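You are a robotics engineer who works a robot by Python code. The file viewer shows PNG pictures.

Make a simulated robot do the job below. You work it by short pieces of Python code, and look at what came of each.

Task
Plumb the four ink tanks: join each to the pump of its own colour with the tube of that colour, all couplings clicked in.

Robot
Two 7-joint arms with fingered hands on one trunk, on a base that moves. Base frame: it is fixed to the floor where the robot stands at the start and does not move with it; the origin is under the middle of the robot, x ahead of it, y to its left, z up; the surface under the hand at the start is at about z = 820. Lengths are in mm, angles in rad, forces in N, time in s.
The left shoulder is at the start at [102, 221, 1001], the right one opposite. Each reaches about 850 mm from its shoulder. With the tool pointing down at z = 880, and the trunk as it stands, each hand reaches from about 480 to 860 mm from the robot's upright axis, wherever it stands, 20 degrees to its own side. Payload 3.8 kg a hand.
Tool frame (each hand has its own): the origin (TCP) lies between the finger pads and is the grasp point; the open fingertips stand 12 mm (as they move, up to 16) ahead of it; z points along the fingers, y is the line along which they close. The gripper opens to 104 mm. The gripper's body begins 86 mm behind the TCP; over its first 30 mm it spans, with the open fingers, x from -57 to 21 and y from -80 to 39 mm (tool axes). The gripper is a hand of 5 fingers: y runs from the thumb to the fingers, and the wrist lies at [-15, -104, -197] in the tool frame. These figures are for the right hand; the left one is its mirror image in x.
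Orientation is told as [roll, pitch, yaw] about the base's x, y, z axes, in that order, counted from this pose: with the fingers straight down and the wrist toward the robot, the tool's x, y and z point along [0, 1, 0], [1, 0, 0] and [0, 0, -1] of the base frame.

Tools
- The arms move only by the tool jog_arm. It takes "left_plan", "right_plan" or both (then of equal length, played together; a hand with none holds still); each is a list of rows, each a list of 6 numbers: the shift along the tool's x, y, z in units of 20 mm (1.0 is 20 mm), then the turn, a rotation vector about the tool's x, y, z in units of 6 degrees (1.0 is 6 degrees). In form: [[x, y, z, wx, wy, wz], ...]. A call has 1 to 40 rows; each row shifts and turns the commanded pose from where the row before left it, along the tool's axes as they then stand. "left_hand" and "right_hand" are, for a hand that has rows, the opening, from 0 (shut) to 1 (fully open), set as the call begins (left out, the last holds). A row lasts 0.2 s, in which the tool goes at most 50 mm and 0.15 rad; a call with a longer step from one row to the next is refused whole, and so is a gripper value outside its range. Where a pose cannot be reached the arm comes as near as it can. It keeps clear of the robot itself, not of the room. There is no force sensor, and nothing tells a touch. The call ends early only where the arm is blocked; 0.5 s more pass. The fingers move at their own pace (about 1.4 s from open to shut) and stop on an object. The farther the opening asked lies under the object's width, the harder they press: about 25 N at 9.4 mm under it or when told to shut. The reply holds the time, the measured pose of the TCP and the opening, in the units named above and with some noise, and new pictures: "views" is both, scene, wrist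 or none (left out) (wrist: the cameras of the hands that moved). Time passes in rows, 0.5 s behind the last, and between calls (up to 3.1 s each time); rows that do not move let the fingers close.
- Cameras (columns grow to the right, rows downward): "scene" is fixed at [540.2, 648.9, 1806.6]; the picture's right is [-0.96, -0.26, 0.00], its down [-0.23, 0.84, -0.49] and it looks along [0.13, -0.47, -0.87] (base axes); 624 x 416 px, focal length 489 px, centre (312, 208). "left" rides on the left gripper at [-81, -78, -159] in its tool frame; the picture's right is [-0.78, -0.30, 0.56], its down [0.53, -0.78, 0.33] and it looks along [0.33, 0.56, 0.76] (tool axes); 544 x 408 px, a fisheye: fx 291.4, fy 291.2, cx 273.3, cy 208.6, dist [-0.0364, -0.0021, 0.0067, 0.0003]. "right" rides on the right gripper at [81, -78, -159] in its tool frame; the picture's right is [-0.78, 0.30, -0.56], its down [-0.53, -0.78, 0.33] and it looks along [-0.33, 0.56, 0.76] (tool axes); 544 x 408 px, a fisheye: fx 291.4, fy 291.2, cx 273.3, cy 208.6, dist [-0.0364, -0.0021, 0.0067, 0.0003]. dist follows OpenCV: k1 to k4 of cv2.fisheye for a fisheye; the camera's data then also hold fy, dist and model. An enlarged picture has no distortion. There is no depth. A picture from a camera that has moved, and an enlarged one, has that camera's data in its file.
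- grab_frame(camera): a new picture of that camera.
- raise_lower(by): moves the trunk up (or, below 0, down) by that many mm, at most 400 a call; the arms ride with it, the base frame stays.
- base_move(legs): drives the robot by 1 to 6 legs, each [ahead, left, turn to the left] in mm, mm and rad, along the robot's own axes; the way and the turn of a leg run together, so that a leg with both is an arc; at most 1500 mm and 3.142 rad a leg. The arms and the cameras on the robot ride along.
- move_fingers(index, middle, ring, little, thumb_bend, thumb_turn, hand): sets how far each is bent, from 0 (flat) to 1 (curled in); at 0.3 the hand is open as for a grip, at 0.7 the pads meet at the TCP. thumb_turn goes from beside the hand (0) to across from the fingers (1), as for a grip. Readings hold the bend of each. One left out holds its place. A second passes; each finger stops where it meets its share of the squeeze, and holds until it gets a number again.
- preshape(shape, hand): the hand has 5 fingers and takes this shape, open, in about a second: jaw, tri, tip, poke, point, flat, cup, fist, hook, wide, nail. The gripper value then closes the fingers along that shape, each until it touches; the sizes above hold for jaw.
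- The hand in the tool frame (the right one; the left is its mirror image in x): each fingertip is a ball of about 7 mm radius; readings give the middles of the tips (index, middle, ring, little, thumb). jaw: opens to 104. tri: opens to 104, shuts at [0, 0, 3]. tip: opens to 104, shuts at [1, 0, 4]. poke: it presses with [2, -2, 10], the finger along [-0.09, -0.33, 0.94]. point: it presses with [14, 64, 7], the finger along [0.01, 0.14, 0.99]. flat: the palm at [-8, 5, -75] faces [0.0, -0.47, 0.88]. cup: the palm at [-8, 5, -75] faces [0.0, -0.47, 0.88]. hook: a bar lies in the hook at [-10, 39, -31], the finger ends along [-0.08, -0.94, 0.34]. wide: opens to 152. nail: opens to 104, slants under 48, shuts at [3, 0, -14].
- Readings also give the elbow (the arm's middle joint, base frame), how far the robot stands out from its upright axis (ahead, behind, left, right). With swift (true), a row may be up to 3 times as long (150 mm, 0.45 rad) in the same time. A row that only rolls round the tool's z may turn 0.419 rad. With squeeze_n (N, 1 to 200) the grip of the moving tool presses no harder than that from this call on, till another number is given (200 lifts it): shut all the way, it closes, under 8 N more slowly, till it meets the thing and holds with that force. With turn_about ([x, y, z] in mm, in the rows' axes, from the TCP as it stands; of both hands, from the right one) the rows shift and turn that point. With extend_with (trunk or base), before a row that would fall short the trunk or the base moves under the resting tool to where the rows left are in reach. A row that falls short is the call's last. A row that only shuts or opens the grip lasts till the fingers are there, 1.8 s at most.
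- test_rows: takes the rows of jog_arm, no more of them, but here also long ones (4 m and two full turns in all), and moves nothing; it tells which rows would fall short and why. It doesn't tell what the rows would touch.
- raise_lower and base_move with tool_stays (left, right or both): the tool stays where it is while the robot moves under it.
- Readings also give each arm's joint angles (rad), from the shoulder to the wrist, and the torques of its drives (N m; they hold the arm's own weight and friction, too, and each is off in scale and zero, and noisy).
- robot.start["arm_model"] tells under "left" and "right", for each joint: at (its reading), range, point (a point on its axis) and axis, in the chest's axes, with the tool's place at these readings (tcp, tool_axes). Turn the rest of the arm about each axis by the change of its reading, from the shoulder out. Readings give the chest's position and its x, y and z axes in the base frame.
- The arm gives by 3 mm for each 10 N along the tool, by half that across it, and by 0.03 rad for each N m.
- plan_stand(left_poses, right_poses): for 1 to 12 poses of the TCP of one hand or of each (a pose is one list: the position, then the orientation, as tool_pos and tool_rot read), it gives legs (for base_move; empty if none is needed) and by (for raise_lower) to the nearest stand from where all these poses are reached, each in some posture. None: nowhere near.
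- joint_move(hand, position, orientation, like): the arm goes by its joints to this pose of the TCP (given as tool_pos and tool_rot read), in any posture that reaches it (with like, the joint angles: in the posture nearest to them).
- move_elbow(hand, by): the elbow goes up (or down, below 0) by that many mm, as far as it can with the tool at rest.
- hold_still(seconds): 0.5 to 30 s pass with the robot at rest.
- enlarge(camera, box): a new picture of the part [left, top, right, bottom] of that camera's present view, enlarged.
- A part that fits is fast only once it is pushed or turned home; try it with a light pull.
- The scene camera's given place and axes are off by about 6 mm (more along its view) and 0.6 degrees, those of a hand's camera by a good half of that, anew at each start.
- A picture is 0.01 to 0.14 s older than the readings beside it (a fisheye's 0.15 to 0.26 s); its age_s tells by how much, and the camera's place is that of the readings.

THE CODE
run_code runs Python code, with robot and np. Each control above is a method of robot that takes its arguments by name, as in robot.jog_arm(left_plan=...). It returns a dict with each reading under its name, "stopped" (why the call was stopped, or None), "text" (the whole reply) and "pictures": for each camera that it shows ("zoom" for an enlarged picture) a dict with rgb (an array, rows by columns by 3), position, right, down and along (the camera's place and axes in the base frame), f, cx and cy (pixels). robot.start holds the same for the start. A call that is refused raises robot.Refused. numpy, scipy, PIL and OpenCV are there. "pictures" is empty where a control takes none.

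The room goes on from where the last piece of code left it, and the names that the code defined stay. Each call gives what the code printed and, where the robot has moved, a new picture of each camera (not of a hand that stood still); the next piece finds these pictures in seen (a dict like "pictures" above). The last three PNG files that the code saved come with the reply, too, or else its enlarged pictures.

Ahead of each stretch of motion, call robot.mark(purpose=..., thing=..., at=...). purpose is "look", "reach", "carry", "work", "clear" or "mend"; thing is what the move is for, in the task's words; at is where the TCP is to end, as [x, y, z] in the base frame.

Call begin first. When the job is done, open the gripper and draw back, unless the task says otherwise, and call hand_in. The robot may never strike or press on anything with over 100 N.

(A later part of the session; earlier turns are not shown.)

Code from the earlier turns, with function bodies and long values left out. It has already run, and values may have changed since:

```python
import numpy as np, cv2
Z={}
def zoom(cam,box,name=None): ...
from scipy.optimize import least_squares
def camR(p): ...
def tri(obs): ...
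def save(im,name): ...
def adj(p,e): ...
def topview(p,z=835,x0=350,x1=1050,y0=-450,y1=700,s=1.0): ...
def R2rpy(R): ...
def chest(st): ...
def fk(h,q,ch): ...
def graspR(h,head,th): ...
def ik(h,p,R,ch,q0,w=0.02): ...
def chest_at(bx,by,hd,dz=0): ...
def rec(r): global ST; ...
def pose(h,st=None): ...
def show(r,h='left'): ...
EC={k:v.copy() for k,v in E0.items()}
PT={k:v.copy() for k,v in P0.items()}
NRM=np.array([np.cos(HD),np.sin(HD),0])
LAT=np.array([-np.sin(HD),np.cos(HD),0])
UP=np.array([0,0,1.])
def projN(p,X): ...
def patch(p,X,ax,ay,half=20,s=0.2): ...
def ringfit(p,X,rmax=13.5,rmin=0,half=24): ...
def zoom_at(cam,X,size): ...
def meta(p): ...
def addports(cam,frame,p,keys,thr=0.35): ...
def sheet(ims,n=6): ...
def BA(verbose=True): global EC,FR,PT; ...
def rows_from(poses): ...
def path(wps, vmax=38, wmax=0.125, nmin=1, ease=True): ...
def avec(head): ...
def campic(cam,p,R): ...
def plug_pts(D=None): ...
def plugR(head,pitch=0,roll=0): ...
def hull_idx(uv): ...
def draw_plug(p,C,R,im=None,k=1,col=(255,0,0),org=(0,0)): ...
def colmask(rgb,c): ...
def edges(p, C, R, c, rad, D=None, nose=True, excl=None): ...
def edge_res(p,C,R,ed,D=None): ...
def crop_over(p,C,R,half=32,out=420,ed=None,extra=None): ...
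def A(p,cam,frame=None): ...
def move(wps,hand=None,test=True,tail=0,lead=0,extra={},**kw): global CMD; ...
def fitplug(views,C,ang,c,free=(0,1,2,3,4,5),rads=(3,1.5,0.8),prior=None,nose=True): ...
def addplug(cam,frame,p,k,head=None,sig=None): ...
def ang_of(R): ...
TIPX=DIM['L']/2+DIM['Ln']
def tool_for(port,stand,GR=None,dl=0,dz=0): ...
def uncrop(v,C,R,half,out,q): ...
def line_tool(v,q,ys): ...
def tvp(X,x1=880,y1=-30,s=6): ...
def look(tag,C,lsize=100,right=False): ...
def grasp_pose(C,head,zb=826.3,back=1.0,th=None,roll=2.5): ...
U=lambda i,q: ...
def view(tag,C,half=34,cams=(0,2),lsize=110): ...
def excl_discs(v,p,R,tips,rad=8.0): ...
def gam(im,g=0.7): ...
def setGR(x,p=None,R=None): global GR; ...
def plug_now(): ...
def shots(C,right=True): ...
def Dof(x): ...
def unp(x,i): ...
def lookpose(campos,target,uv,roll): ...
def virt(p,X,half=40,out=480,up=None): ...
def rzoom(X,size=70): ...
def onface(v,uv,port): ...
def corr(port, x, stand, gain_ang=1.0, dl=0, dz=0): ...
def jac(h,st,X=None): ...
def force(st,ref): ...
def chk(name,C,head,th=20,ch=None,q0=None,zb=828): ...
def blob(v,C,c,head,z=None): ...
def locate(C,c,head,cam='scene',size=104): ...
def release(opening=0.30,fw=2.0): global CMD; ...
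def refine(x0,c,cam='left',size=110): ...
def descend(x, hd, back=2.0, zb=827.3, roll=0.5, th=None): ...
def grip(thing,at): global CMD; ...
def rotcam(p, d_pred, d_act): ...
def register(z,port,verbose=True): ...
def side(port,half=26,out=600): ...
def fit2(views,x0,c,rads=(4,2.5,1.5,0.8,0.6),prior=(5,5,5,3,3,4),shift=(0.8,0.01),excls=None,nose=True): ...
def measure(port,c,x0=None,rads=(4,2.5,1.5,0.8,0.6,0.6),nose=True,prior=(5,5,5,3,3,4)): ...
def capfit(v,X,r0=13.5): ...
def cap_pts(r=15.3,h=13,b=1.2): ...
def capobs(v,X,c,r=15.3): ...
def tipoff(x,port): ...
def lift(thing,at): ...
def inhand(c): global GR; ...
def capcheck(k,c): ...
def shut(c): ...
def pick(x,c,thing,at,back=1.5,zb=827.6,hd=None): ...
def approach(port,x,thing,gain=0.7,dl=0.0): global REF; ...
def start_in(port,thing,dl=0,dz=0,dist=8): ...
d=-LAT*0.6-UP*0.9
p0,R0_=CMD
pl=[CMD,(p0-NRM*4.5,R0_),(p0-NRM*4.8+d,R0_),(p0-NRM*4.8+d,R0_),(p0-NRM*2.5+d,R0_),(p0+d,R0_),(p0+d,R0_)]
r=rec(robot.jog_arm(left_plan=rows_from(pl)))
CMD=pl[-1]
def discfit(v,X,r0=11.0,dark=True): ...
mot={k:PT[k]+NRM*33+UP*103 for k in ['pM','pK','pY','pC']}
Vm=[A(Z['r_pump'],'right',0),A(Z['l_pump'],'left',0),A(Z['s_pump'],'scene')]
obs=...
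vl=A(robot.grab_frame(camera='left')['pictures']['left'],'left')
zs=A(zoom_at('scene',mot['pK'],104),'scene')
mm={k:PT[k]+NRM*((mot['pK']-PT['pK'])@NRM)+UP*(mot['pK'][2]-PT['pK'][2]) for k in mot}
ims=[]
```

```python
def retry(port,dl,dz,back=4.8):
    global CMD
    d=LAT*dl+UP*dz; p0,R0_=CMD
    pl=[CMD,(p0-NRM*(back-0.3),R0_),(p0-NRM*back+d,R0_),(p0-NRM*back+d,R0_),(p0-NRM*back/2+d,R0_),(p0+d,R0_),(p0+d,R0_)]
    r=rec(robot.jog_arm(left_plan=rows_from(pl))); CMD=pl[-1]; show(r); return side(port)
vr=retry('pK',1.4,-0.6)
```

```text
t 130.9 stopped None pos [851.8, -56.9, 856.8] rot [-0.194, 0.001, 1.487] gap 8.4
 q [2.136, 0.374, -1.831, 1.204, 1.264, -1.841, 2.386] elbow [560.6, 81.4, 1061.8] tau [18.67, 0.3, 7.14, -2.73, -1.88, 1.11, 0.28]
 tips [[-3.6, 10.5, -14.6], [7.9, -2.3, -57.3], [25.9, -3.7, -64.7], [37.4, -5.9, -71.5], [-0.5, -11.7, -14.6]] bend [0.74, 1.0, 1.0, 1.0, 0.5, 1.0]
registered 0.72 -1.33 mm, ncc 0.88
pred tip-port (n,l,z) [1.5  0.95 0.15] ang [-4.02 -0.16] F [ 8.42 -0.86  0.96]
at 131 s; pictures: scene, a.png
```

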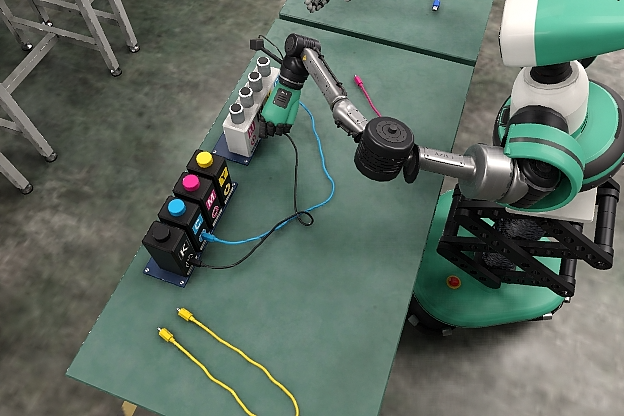

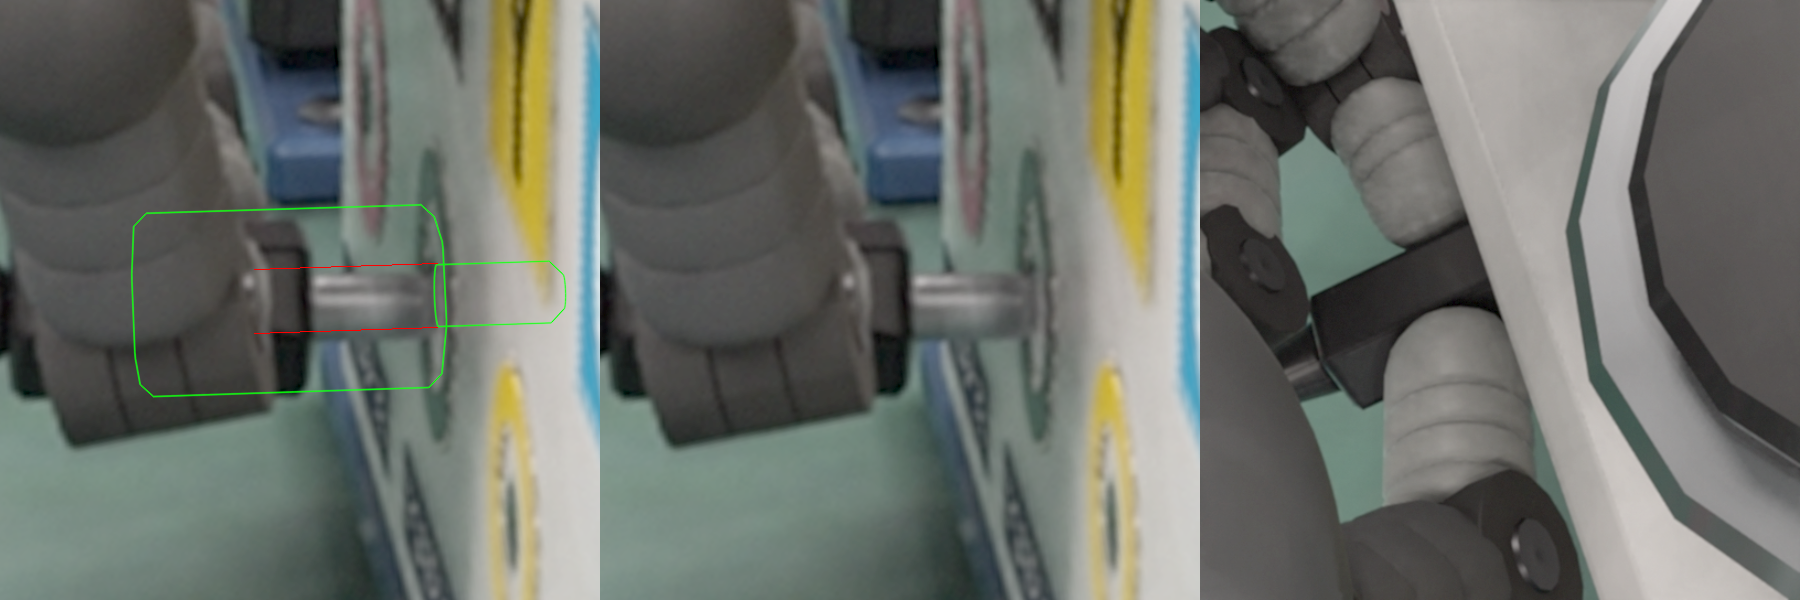

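```python
robot.mark(purpose='mend',thing='black coupling missed the pump port',at=[float(v) for v in CMD[0]-NRM*55])
r=move([(CMD[0]-NRM*55,CMD[1])],vmax=16,tail=3); REF=ST
pz_=zoom('left',[285,110,425,290]); vl=A(pz_,'left')
ims=[]
for k in ['pM','pK','pY']:
    uv,c,im,off=ringfit(vl,PT[k]); print(k,c,off); ims.append(im)
save(sheet(ims,3),'b.png'); save(gam(pz_['rgb']),'c.png')
x,V=measure('pK','k',rads=(3,2,1.5,0.8,0.6,0.6),prior=(4,4,4,2,2,4))
```

```text
8 rows; meas-cmd [ 0.21 -0.55 -0.47] [-0.09  0.1   0.09]
t 132.8 stopped None pos [799.3, -53.1, 855.8] rot [-0.196, 0.001, 1.487] gap 8.3
 q [2.253, 0.49, -1.918, 1.51, 1.382, -1.854, 2.559] elbow [545.5, 116.2, 1086.6] tau [15.76, 0.11, 6.9, -1.87, -0.58, -0.48, -0.01]
 tips [[-3.6, 10.5, -14.6], [7.9, -2.3, -57.3], [25.9, -3.7, -64.7], [37.4, -5.9, -71.5], [-2.8, -11.5, -15.2]] bend [0.74, 1.0, 1.0, 1.0, 0.5, 1.0]
pM 0.658491849899292 [-4.06 -4.09]
pK 0.6529973745346069 [ 3.31 10.6 ]
pY 0.5796374678611755 [-1.73 -7.76]
registered -0.97 -1.77 mm, ncc 0.96
[795.65 -51.66 864.53  -0.16   1.19  -2.95  -0.     0.     1.59   0.  ]
in hand: C [ 1.99  1.12 -9.29] tip [-21.71   3.07  -5.1 ] theta_eff 10.0 yaw 4.6
tip-port (n,l,z) [-52.29   5.2   -2.4 ] dyaw 4.6 pitch 1.2
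at 134 s; pictures: scene, left, b.png, c.png, a.png
```

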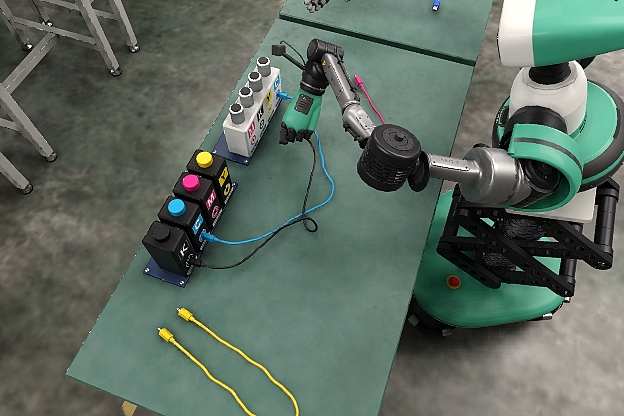

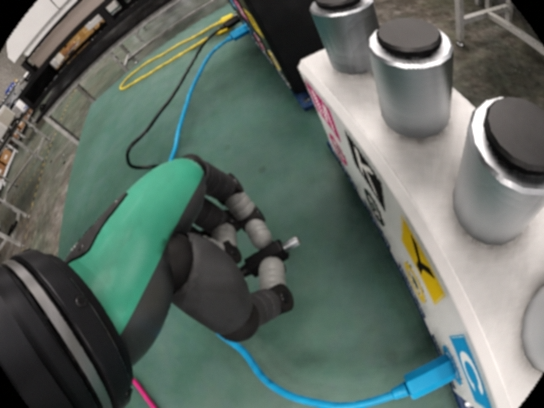

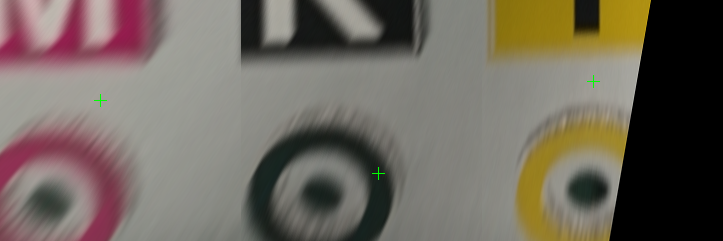

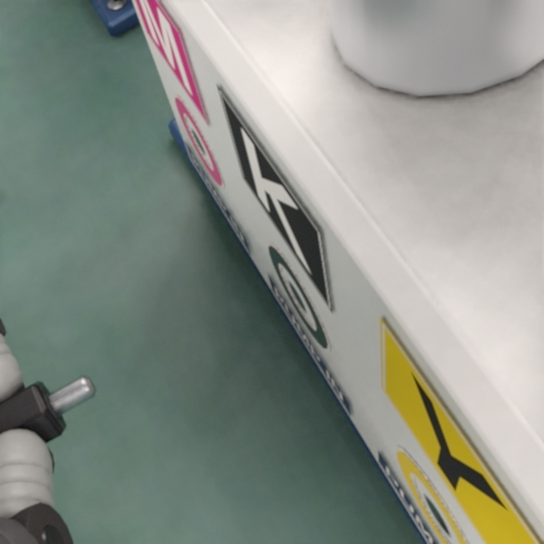

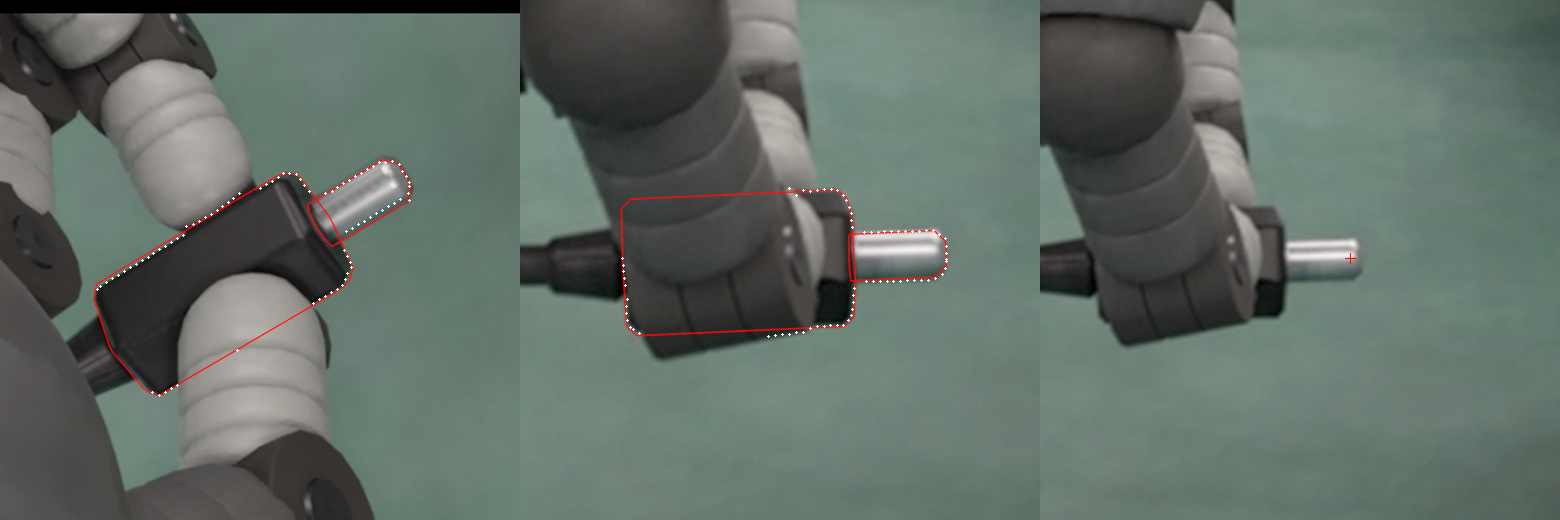

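```python
def frame_fit(vraw,obs,sig_t=2.0):
    # pose correction of one left picture from landmark observations [(X,pic,uv)]
    def f(e):
        r=[]
        for X,p_,uv in obs:
            q=adj(p_,EC['left']+e); r+=list((projN(q,X)-uv)/p_['f']*np.linalg.norm(X-q['position'])/0.2)
        return np.r_[r,e/np.array([sig_t]*3+[.003]*3)]
    o=least_squares(f,np.zeros(6),x_scale=[1,1,1,.002,.002,.002]); print('res mm',(o.fun[:-6]*0.2).round(2)); return o.x
seeds={'pM':(-13.8,16),'pK':(-7.6,14.4),'pY':(-3,13.4)}; seeds={'pM':(-14,16),'pK':(-7.8,14.6),'pY':(-3,13.6)}
obs=[]; ims=[]
for k,(a_,b_) in seeds.items():
    uv,c,im,off=ringfit(vl,PT[k]-a_*LAT-b_*UP,rmax=11 if k!='pY' else 6.5); print(k,round(c,2),off); ims.append(im); obs.append((PT[k],pz_,uv))
save(sheet(ims,3),'b.png')
e=frame_fit(pz_,obs); print('shift n,l,z',[round(float((camR(vl)@e[:3])@v),2) for v in (NRM,LAT,UP)],np.degrees(e[3:]))
full=robot.grab_frame(camera='left')['pictures']['left']; vfix=adj(full,EC['left']+e)
ims=[]
for k in ['pM','pK','pY']:
    im=discfit(vfix,mm[k])[0]; cv2.drawMarker(im,(240,240),(0,255,0),0,20); cv2.circle(im,(240,240),112,(0,255,0),1); ims.append(im)
save(gam(sheet(ims,3)),'c.png')
zraw=zoom_at('left',x[:3],100)
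xx,ims=fit2([adj(zraw,EC['left']+e),V[1]],x[:6]+np.r_[camR(vl)@e[:3],0,0,0],'k',rads=(2,1,0.6,0.6),prior=(4,4,4,2,2,4)); print(xx,tipoff(xx,'pK')); save(gam(np.hstack(ims)),'a.png')
```

```text
pM 0.09 [-0.28  0.65]
pK 0.08 [-0.23  0.47]
pY 0.06 [-0.1   0.27]
res mm [ 0.09 -0.01 -0.04 -0.05 -0.02  0.05]
shift n,l,z [1.88, -0.89, 0.11] [0.04 0.09 0.07]
[797.2  -52.5  865.05  -2.26   0.89  -4.19   0.     0.     0.06  -0.  ] [-50.62   3.61  -2.  ]
at 138 s; pictures: b.png, c.png, a.png
```

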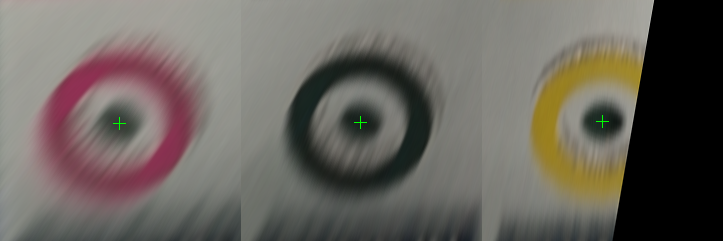

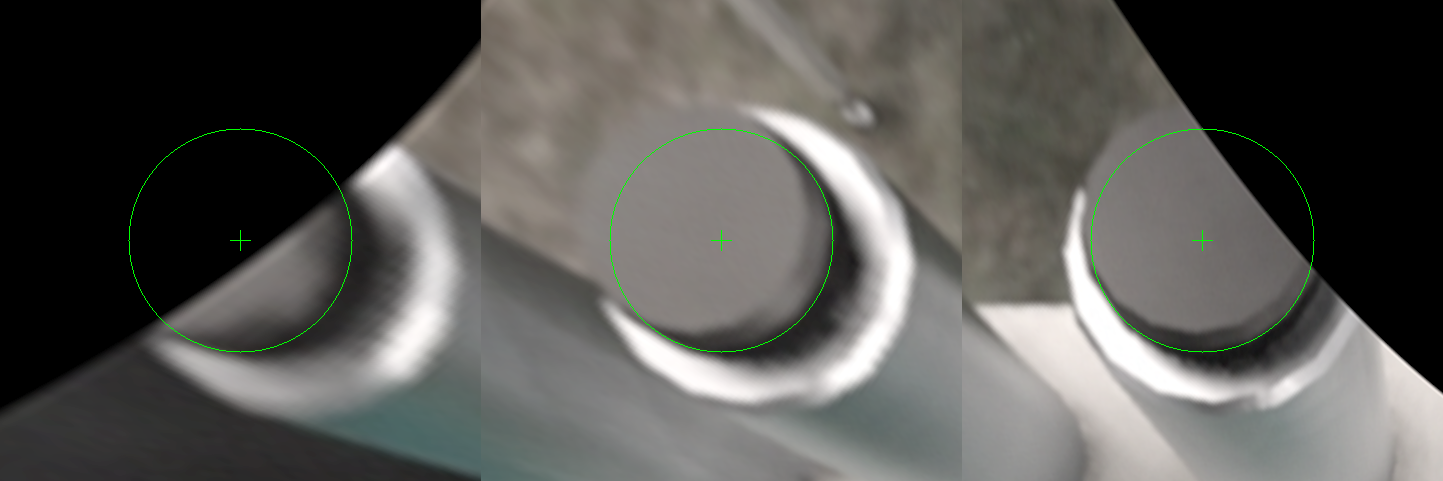

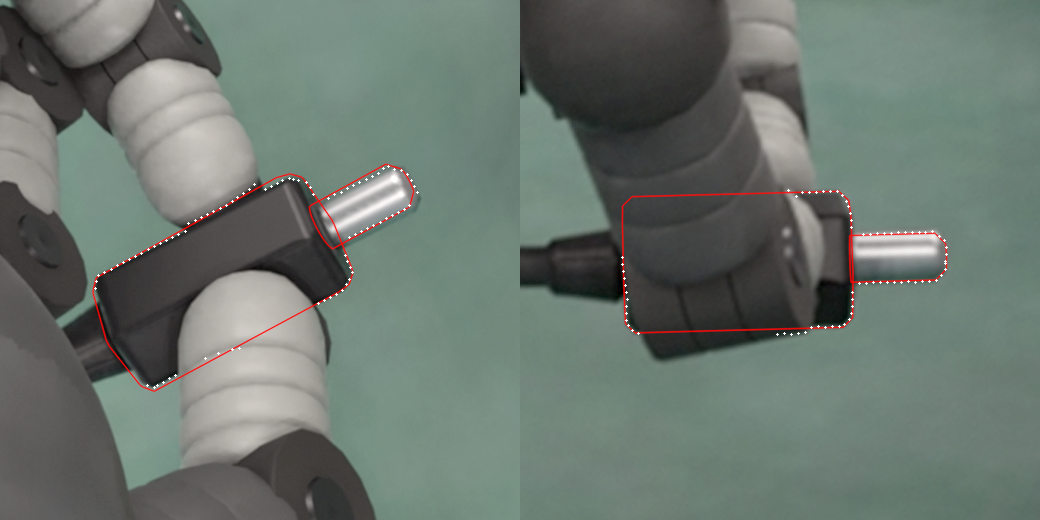

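```python
ims=[]
for i in range(6):
    r=rec(robot.hold_still(seconds=0.5)); t=np.array(r['left_fingertips']); z=zoom('left',[225,205,325,305])
    xx_,_=fit2([A(z,'left')],plug_now(),'k',rads=(3,1.5,0.8),prior=(4,4,0.3,4,1,4)); p,R=pose('left'); a=R.T@plugR(*xx_[3:6])[:,0]; C=R.T@(xx_[:3]-p)
    print(r['clock'],r['left_tool_pos'],r['left_finger_gap'],t[0],t[4],'tip',C+a*TIPX,'yaw',round(np.degrees(np.arcsin(a[1])),1)); ims.append(z['rgb'])
save(gam(sheet(ims,3),0.6),'a.png')
```

```text
142.1 [799.6, -53.1, 855.6] 8.0 [ -2.8  11.4 -13.2] [ -2.8 -11.5 -15.2] tip [-19.85   2.55  -5.4 ] yaw -0.1
143.7 [799.6, -53.1, 855.6] 8.0 [ -3.5  12.2 -12.3] [ -3.3 -10.8 -16.1] tip [-19.88   2.9   -5.41] yaw 0.2
145.9 [799.6, -53.1, 855.6] 7.5 [ -3.6  12.5 -13.3] [ -3.3 -10.8 -16.1] tip [-19.9    2.8   -5.42] yaw 0.5
147.8 [799.6, -53.1, 855.6] 7.8 [ -2.4  11.5 -12.8] [ -2.4 -10.4 -14.8] tip [-19.71   2.52  -5.45] yaw 0.2
149.8 [799.6, -53.1, 855.6] 7.9 [ -2.4  11.5 -12.8] [ -2.9 -12.5 -15.5] tip [-19.9    2.57  -5.4 ] yaw 0.3
152.5 [799.6, -53.1, 855.6] 8.7 [ -3.2  10.  -13.3] [ -4.2 -12.8 -14.9] tip [-20.58   1.5   -5.24] yaw 0.3
at 153 s; pictures: scene, a.png
```

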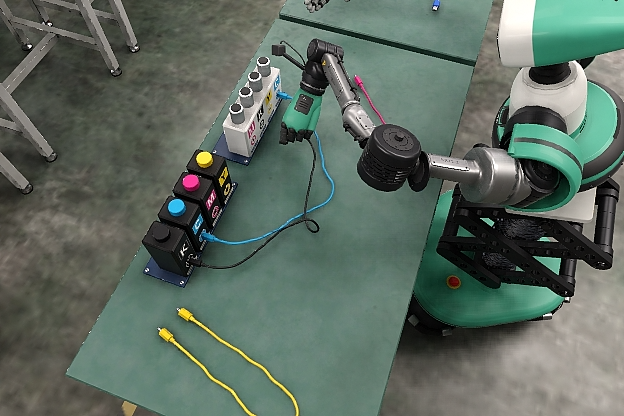

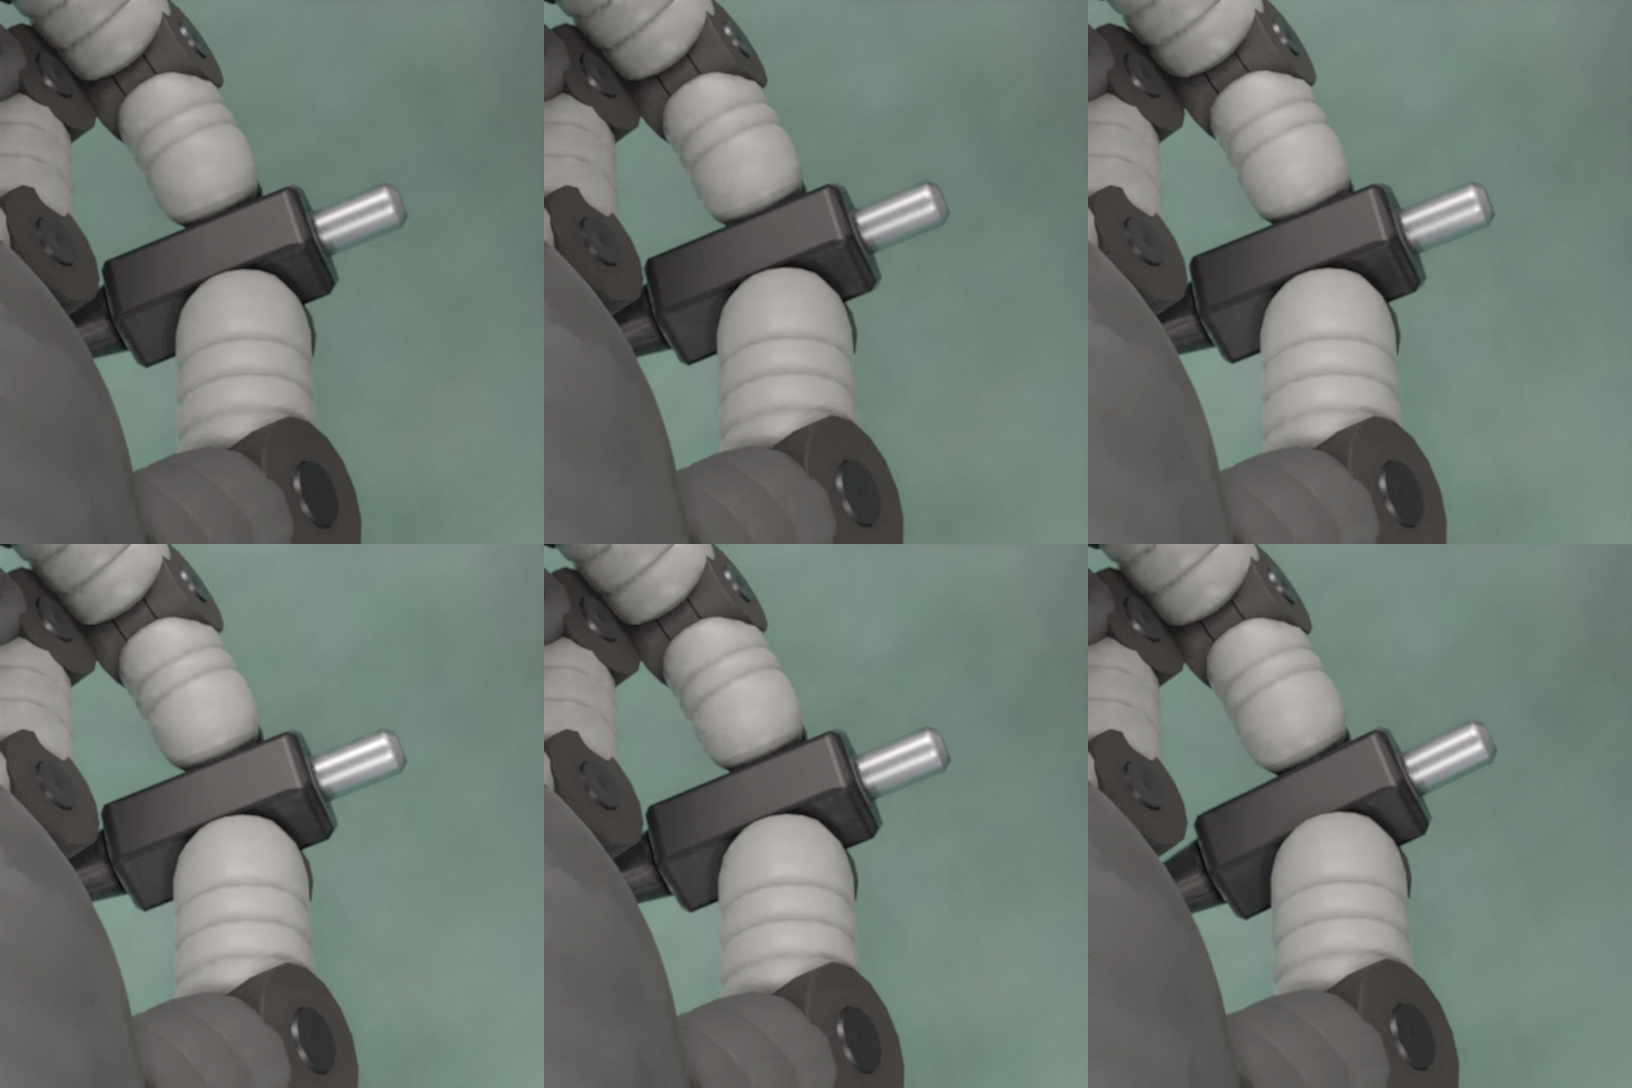

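```python
def watch(n=3,c='k'):
    ims=[]
    for i in range(n):
        r=rec(robot.hold_still(seconds=0.5)); t=np.array(r['left_fingertips']); z=zoom('left',[225,205,325,305])
        xx_,_=fit2([A(z,'left')],plug_now(),c,rads=(3,1.5,0.8),prior=(4,4,0.3,4,1,4)); p,R=pose('left'); a=R.T@plugR(*xx_[3:6])[:,0]; C=R.T@(xx_[:3]-p)
        print(r['clock'],r['left_tool_pos'],r['left_finger_gap'],t[0],t[4],'tip',C+a*TIPX,'yaw',round(np.degrees(np.arcsin(a[1])),1)); ims.append(z['rgb'])
    save(gam(sheet(ims,3),0.6),'a.png')
r=rec(robot.jog_arm(left_plan=[[0]*6]*2,left_hand=0.0,squeeze_n=17)); print(r['clock'])
watch(3)
```

```text
156.7
157.2 [799.6, -53.1, 855.6] 8.9 [ -5.6  11.  -13.6] [ -3.1 -12.2 -15.2] tip [-21.28   2.96  -5.16] yaw 2.7
159.8 [799.6, -53.1, 855.6] 8.9 [ -5.6  11.  -13.6] [ -3.1 -12.2 -15.2] tip [-21.3    3.07  -5.15] yaw 2.6
162.0 [799.6, -53.1, 855.6] 8.7 [ -5.6  11.  -13.6] [ -4.6 -12.6 -15.8] tip [-22.09   1.67  -4.95] yaw 0.9
at 162 s; pictures: scene, a.png
```

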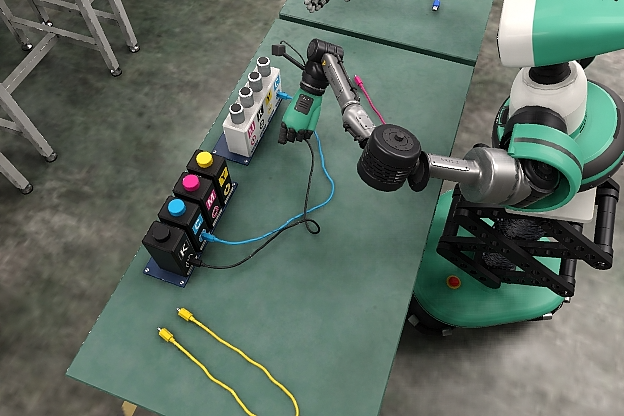

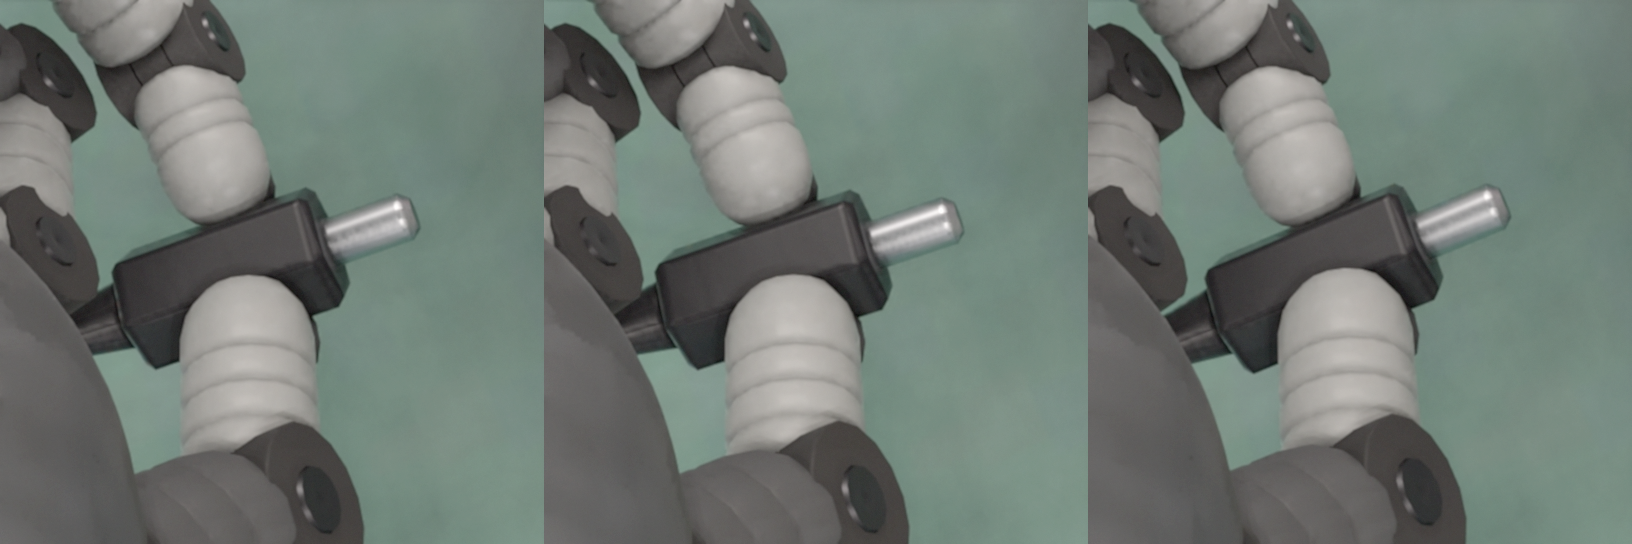

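```python
Gd=grasp_pose(np.array([792,-50,827.]),-8,zb=831.0,back=0,roll=0.5,th=17)
robot.mark(purpose='mend',thing='black coupling, fresh grip',at=[float(v) for v in Gd[0]])
r=move([Gd],vmax=14)
r=rec(robot.jog_arm(left_plan=[[0]*6]*3,left_hand=0.33)); show(r)
r=rec(robot.hold_still(seconds=0.5))
p,R=pose('left'); z=A(zoom('left',[205,175,345,315]),'left'); save(gam(z['rgb'],0.6),'b.png')
x0=np.r_[p+R@np.array([1.5,0,-11]),-8,0,0]; x,im=refine(x0,'k'); save(gam(im,0.6),'a.png')
```

```text
5 rows; meas-cmd [1.6  0.92 0.84] [-0.01  0.22  0.05]
t 163.7 stopped None pos [795.4, -47.8, 817.7] rot [-0.293, -0.008, 1.432] gap 8.8
 q [2.21, 0.555, -1.958, 1.667, 1.251, -1.766, 2.674] elbow [545.7, 133.7, 1071.3] tau [14.52, 0.33, 6.97, -1.57, -0.39, -0.47, -0.07]
 tips [[-5.6, 11.0, -13.6], [7.9, -2.3, -57.3], [25.9, -3.7, -64.7], [37.4, -5.9, -71.5], [-4.7, -11.5, -15.1]] bend [0.74, 1.0, 1.0, 1.0, 0.5, 1.0]
t 165.5 stopped None pos [795.4, -47.5, 817.4] rot [-0.293, -0.008, 1.432] gap 34.1
 q [2.208, 0.557, -1.958, 1.667, 1.251, -1.766, 2.674] elbow [545.7, 133.7, 1071.3] tau [15.06, -0.64, 7.18, -1.64, -0.58, -0.53, -0.01]
 tips [[-2.0, 23.9, -14.1], [7.8, -2.6, -48.1], [24.4, -7.4, -55.8], [35.5, -7.3, -61.9], [-2.1, -24.8, -14.9]] bend [0.68, 0.93, 0.95, 0.96, 0.48, 1.0]
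refined [789.64 -43.58 826.64  32.71   0.     0.  ] shift [-1.18  3.46 -0.86 40.71]
at 166 s; pictures: scene, left, b.png, a.png
```

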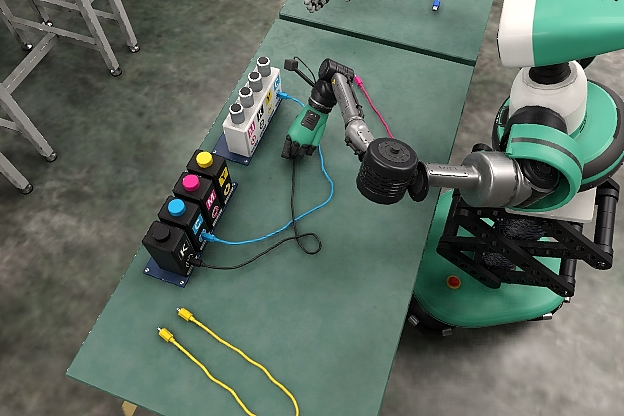

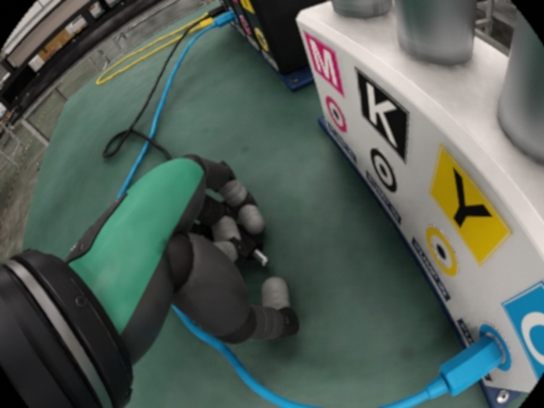

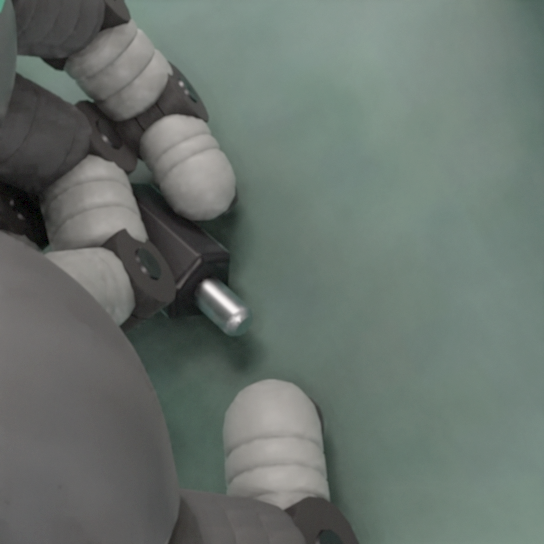

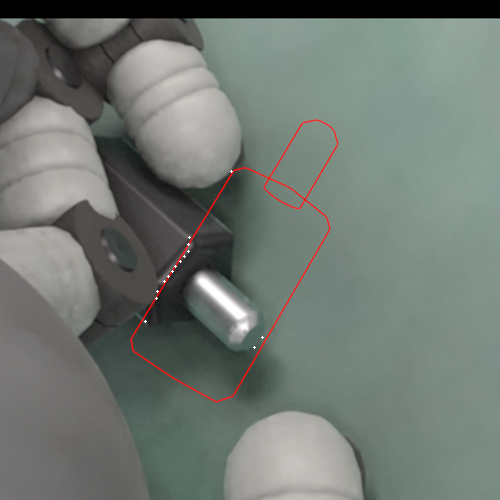

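```python
import inspect
S=robot.grab_frame(camera='scene')['pictures']['scene']
L=robot.grab_frame(camera='left')['pictures']['left']
Rr=robot.grab_frame(camera='right')['pictures']['right']
save(cv2.resize(S['rgb'],None,fx=2,fy=2,interpolation=cv2.INTER_CUBIC),'a.png')
save(gam(cv2.resize(L['rgb'],None,fx=2,fy=2,interpolation=cv2.INTER_CUBIC),0.6),'b.png')
save(gam(cv2.resize(Rr['rgb'],None,fx=2,fy=2,interpolation=cv2.INTER_CUBIC),0.6),'c.png')
print(ST['left_tool_pos'],ST['left_tool_rot'],ST['left_fingertips'])
```

```text
[795.4, -47.6, 817.4] [-0.293, -0.008, 1.432] [[-2.0, 23.9, -14.1], [7.8, -2.6, -48.1], [24.4, -7.4, -55.8], [35.5, -7.3, -61.9], [-2.1, -24.8, -14.9]]
at 166 s; pictures: a.png, b.png, c.png
```

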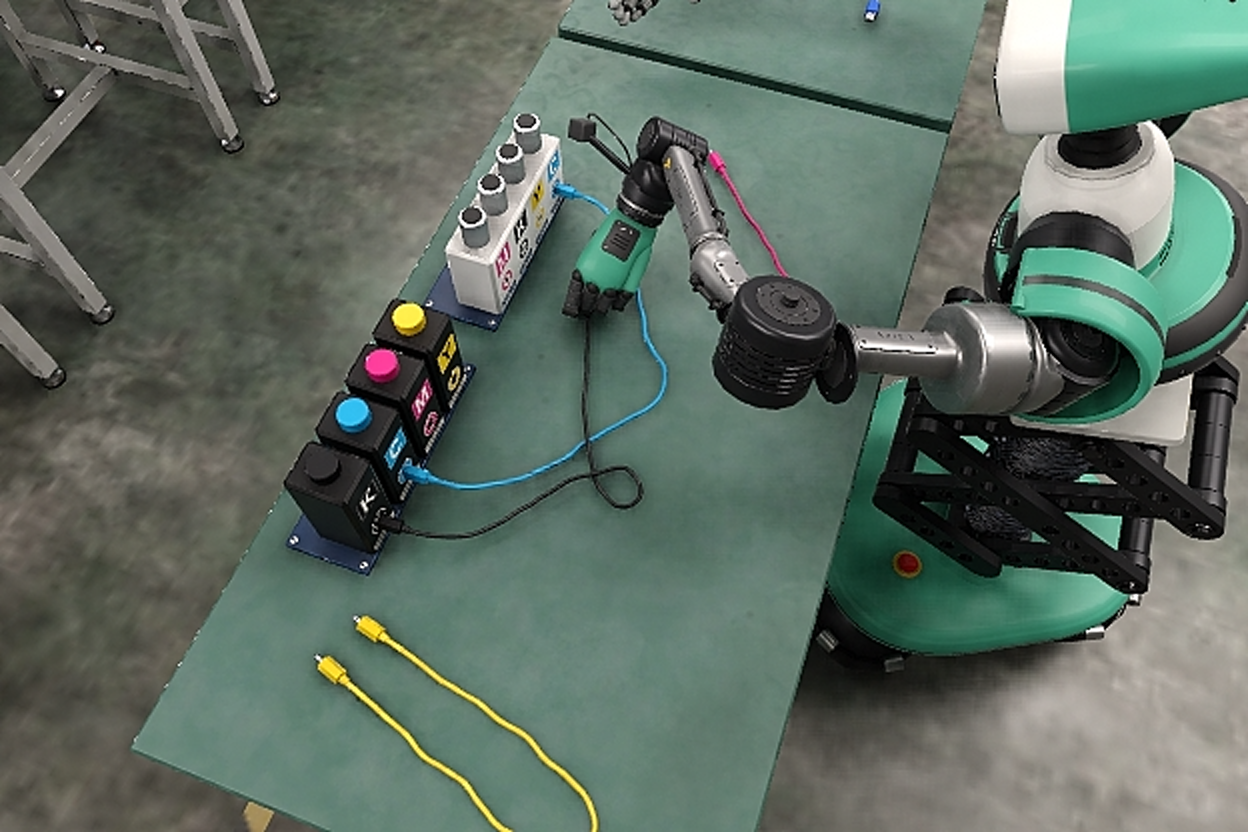

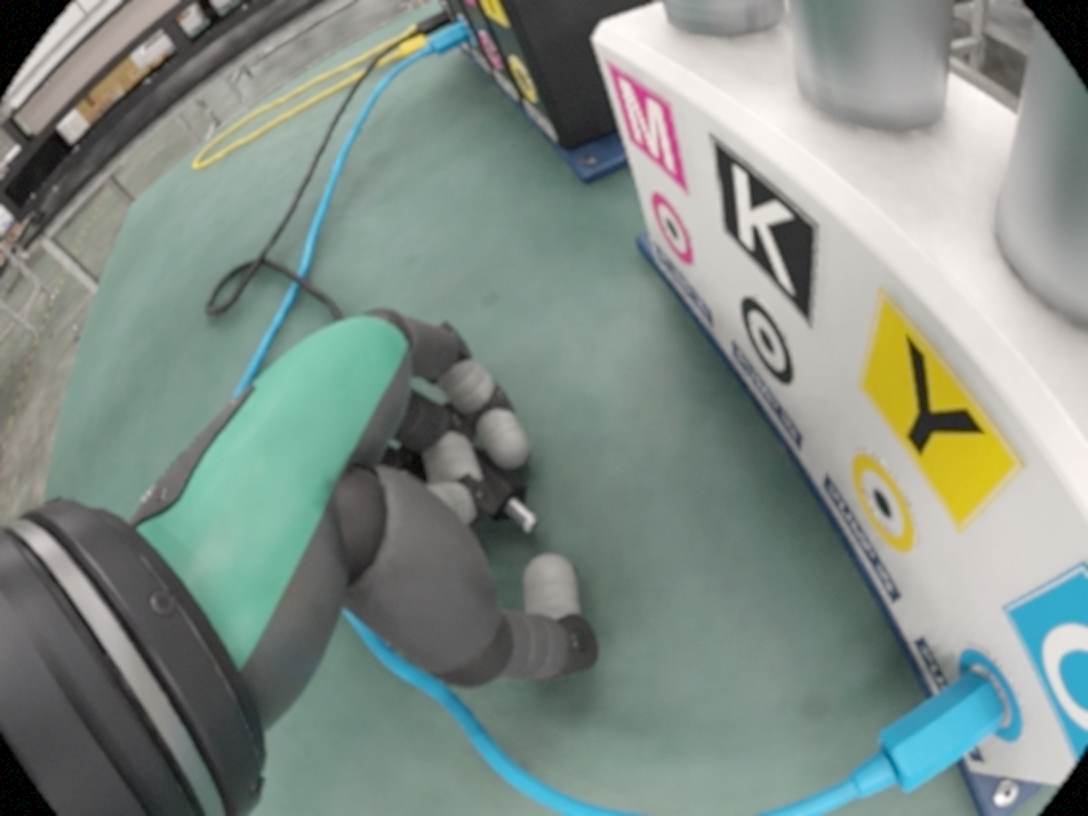

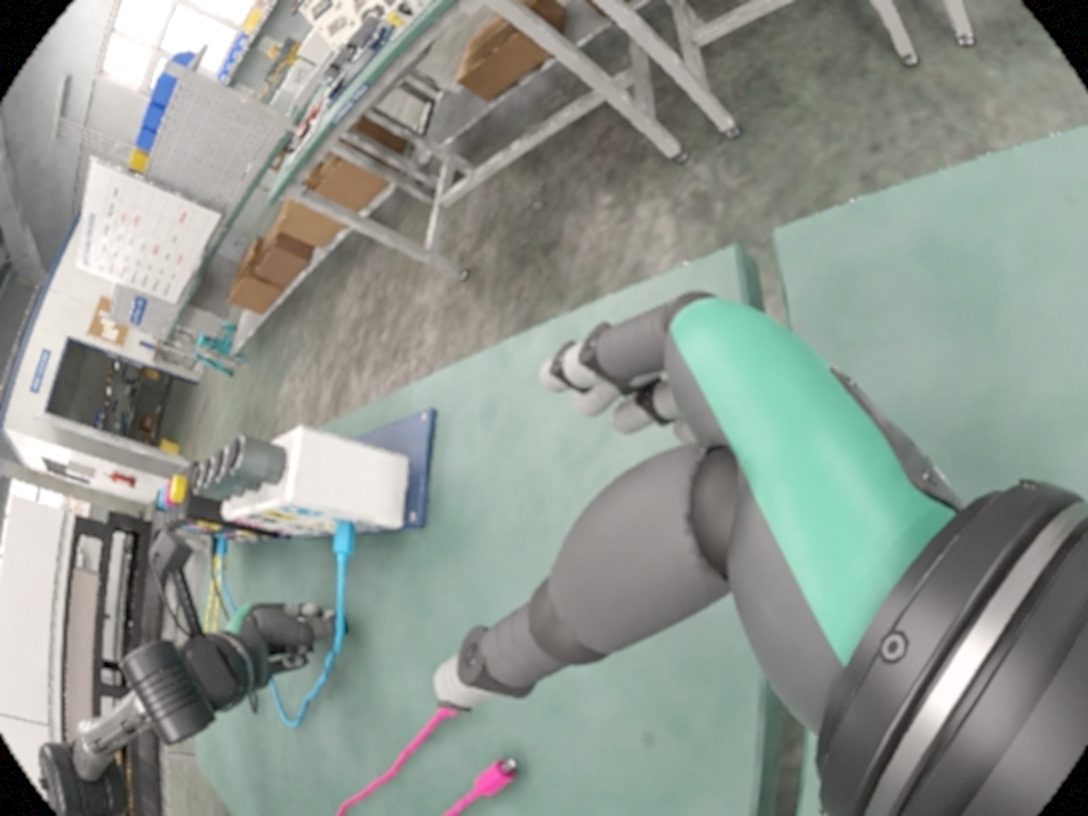

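```python
Cg=np.array([781,-35,826.6]); hd=-62
chk('bk',Cg,hd); chk('bk',Cg,-80); chk('bk',Cg,-95)
G=grasp_pose(Cg,hd,zb=827.3,back=2,roll=0.5)
print(G[0],CMD[0])
z=zoom('left',[200,200,320,320]); save(gam(z['rgb'],0.55),'a.png')
v=A(z,'left'); save(gam(topview(v,z=826.6,x0=740,x1=830,y0=-85,y1=5,s=8),0.55),'b.png')
```

```text
bk [ 1.86  1.1  -1.55  2.05  0.88 -1.27  1.76] err 0.0 margin 0.47 elbow [464. 258. 996.]
bk [ 1.81  1.17 -1.49  2.    1.04 -1.04  1.36] err 0.0 margin 0.51 elbow [446. 271. 991.]
bk [ 1.78  1.19 -1.45  1.92  1.27 -0.91  0.94] err 0.0 margin 0.6 elbow [441. 274. 989.]
[782.51 -34.59 813.27] [793.8  -48.72 816.86]
at 166 s; pictures: a.png, b.png
```

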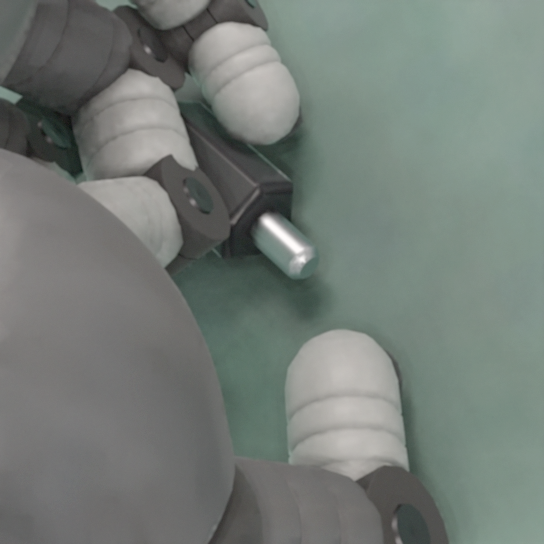

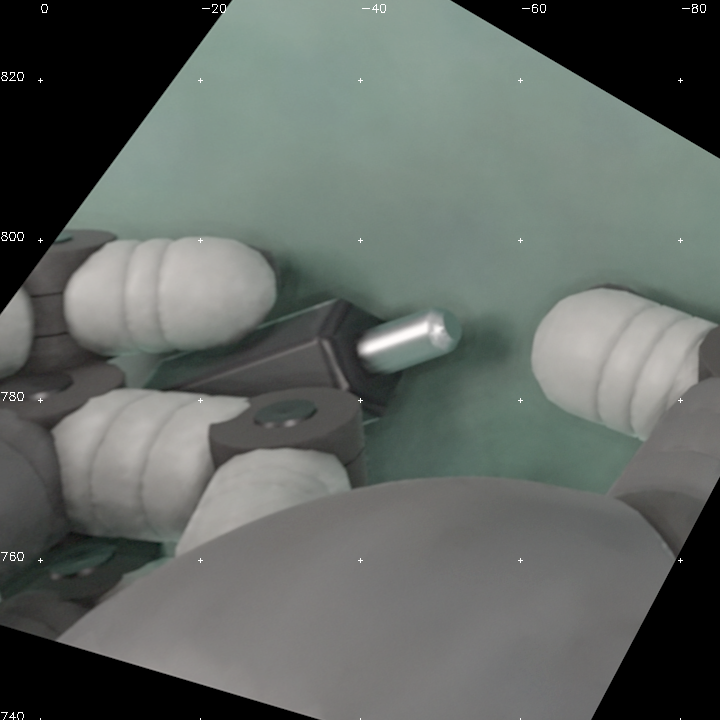

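```python
Cg=np.array([781,-28.3,826.6]); hd=-72
G=grasp_pose(Cg,hd,zb=827.3,back=2.5,roll=0.5)
robot.mark(purpose='mend',thing='black tube coupling',at=[float(v) for v in G[0]])
r=move([(CMD[0]+[1,0,18],CMD[1]),(G[0]+[0,0,32],G[1])],hand=0.30,tail=2,vmax=20)
x,im=refine(np.r_[Cg,hd,0,0],'k'); 
v=A(zoom_at('left',Cg,110),'left')
save(gam(np.hstack([im,cv2.resize(topview(v,z=826.6,x0=Cg[0]-40,x1=Cg[0]+40,y0=Cg[1]-40,y1=Cg[1]+40,s=8),(500,500))]),0.55),'a.png')
```

```text
14 rows; meas-cmd [ 0.6  -0.02 -0.27] [0.06 0.19 0.16]
t 168.9 stopped None pos [783.0, -27.7, 845.0] rot [-0.347, -0.006, 0.317] gap 31.6
 q [2.314, 1.138, -1.97, 2.039, 1.096, -1.044, 1.592] elbow [445.2, 267.6, 1050.1] tau [11.45, -3.24, 8.32, -1.23, -0.65, 0.27, 0.03]
 tips [[-2.3, 22.9, -14.3], [7.5, -3.4, -46.8], [25.5, -7.2, -55.0], [35.5, -7.3, -61.9], [-1.8, -23.8, -14.9]] bend [0.7, 0.93, 0.95, 0.96, 0.5, 1.0]
refined [782.29 -29.41 826.64 -69.6    0.     0.  ] shift [ 1.29 -1.11  0.04  2.4 ]
at 169 s; pictures: scene, left, a.png
```

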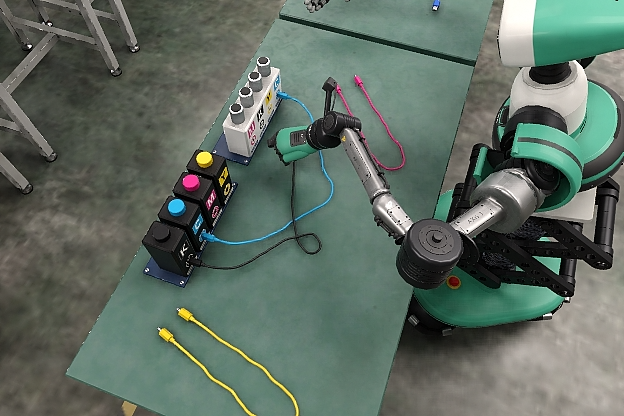

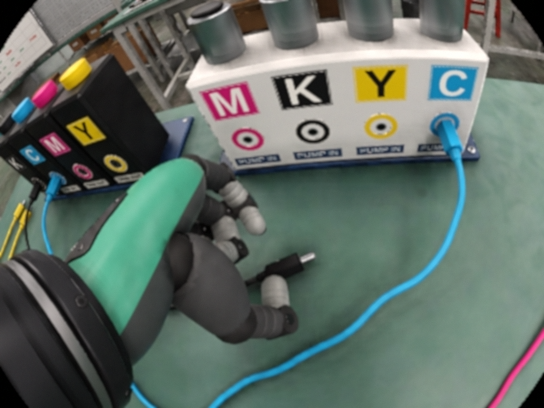

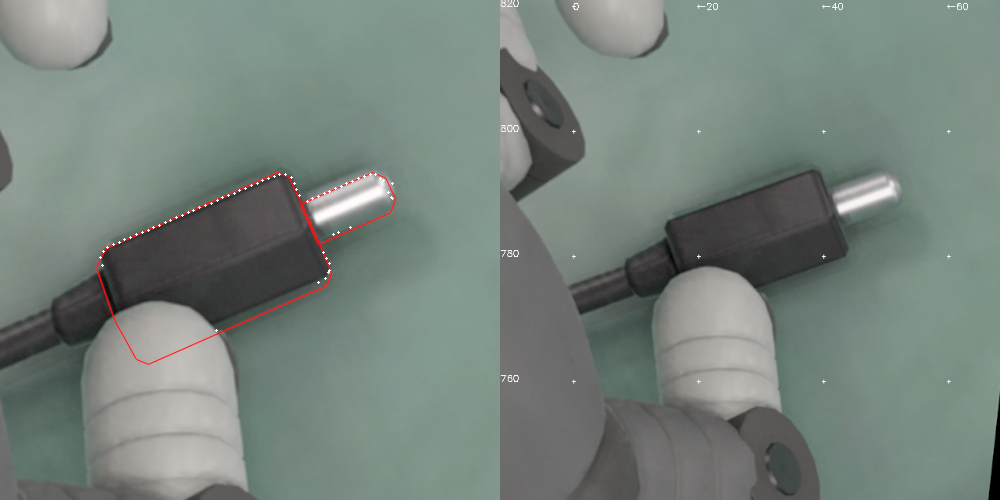

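```python
at=tool_for('pK',20)[0]
ok=pick(x,'k','black tube coupling',at,back=2.8)
print(ok)
if ok: xi=inhand('k')
```

```text
5 rows; meas-cmd [ 0.44 -0.85  0.13] [-0.12  0.18 -0.06]
t 170.2 stopped None pos [783.7, -29.3, 813.7] rot [-0.35, -0.005, 0.355] gap 31.6
 q [2.281, 1.119, -2.025, 2.044, 1.004, -1.018, 1.702] elbow [450.5, 266.4, 1045.0] tau [11.26, -2.04, 7.82, -0.71, -0.5, 0.18, -0.11]
 tips [[-2.3, 22.9, -14.3], [7.5, -3.4, -46.8], [25.5, -7.2, -55.0], [35.5, -7.3, -61.9], [-1.8, -23.8, -14.9]] bend [0.7, 0.93, 0.95, 0.96, 0.5, 1.0]
pinch-plug along,left,up -2.3 0.7 1.0
shut: tips [ -4.1  11.5 -12.2] [ -2.9 -14.7 -14.7] sep 26.2 z 814.1
3 rows; meas-cmd [-0.66  0.55  1.23] [-0.12  0.18 -0.  ]
t 172.9 stopped None pos [782.6, -27.9, 830.8] rot [-0.35, -0.005, 0.356] gap 8.9
 q [2.302, 1.122, -2.0, 2.044, 1.044, -1.044, 1.672] elbow [449.1, 265.1, 1053.2] tau [11.81, -2.41, 8.24, -1.41, -0.55, 0.21, -0.05]
 tips [[-4.1, 11.5, -12.2], [7.8, -0.9, -58.0], [24.3, -5.1, -64.8], [37.8, -5.6, -69.1], [-2.9, -14.7, -14.7]] bend [0.74, 1.0, 1.0, 1.0, 0.5, 1.0]
5 rows; meas-cmd [-0.46  1.25  0.73] [-0.12  0.18 -0.06]
t 174.3 stopped None pos [782.8, -27.2, 846.3] rot [-0.35, -0.005, 0.355] gap 5.6
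 q [2.323, 1.126, -1.974, 2.044, 1.084, -1.07, 1.644] elbow [448.2, 266.4, 1054.3] tau [11.97, -2.37, 8.57, -1.6, -0.56, 0.29, -0.02]
 tips [[-2.8, 9.1, -12.4], [7.7, -2.4, -58.6], [25.2, -4.2, -66.0], [37.4, -6.7, -70.5], [-3.3, -13.7, -15.1]] bend [0.74, 1.0, 1.0, 1.0, 0.5, 1.0]
True
in hand: C [-2.75 -3.62 -9.19] tip [-26.32  -4.27  -4.01] theta_eff 12.4 yaw -1.5
at 174 s; pictures: scene, left, a.png
```

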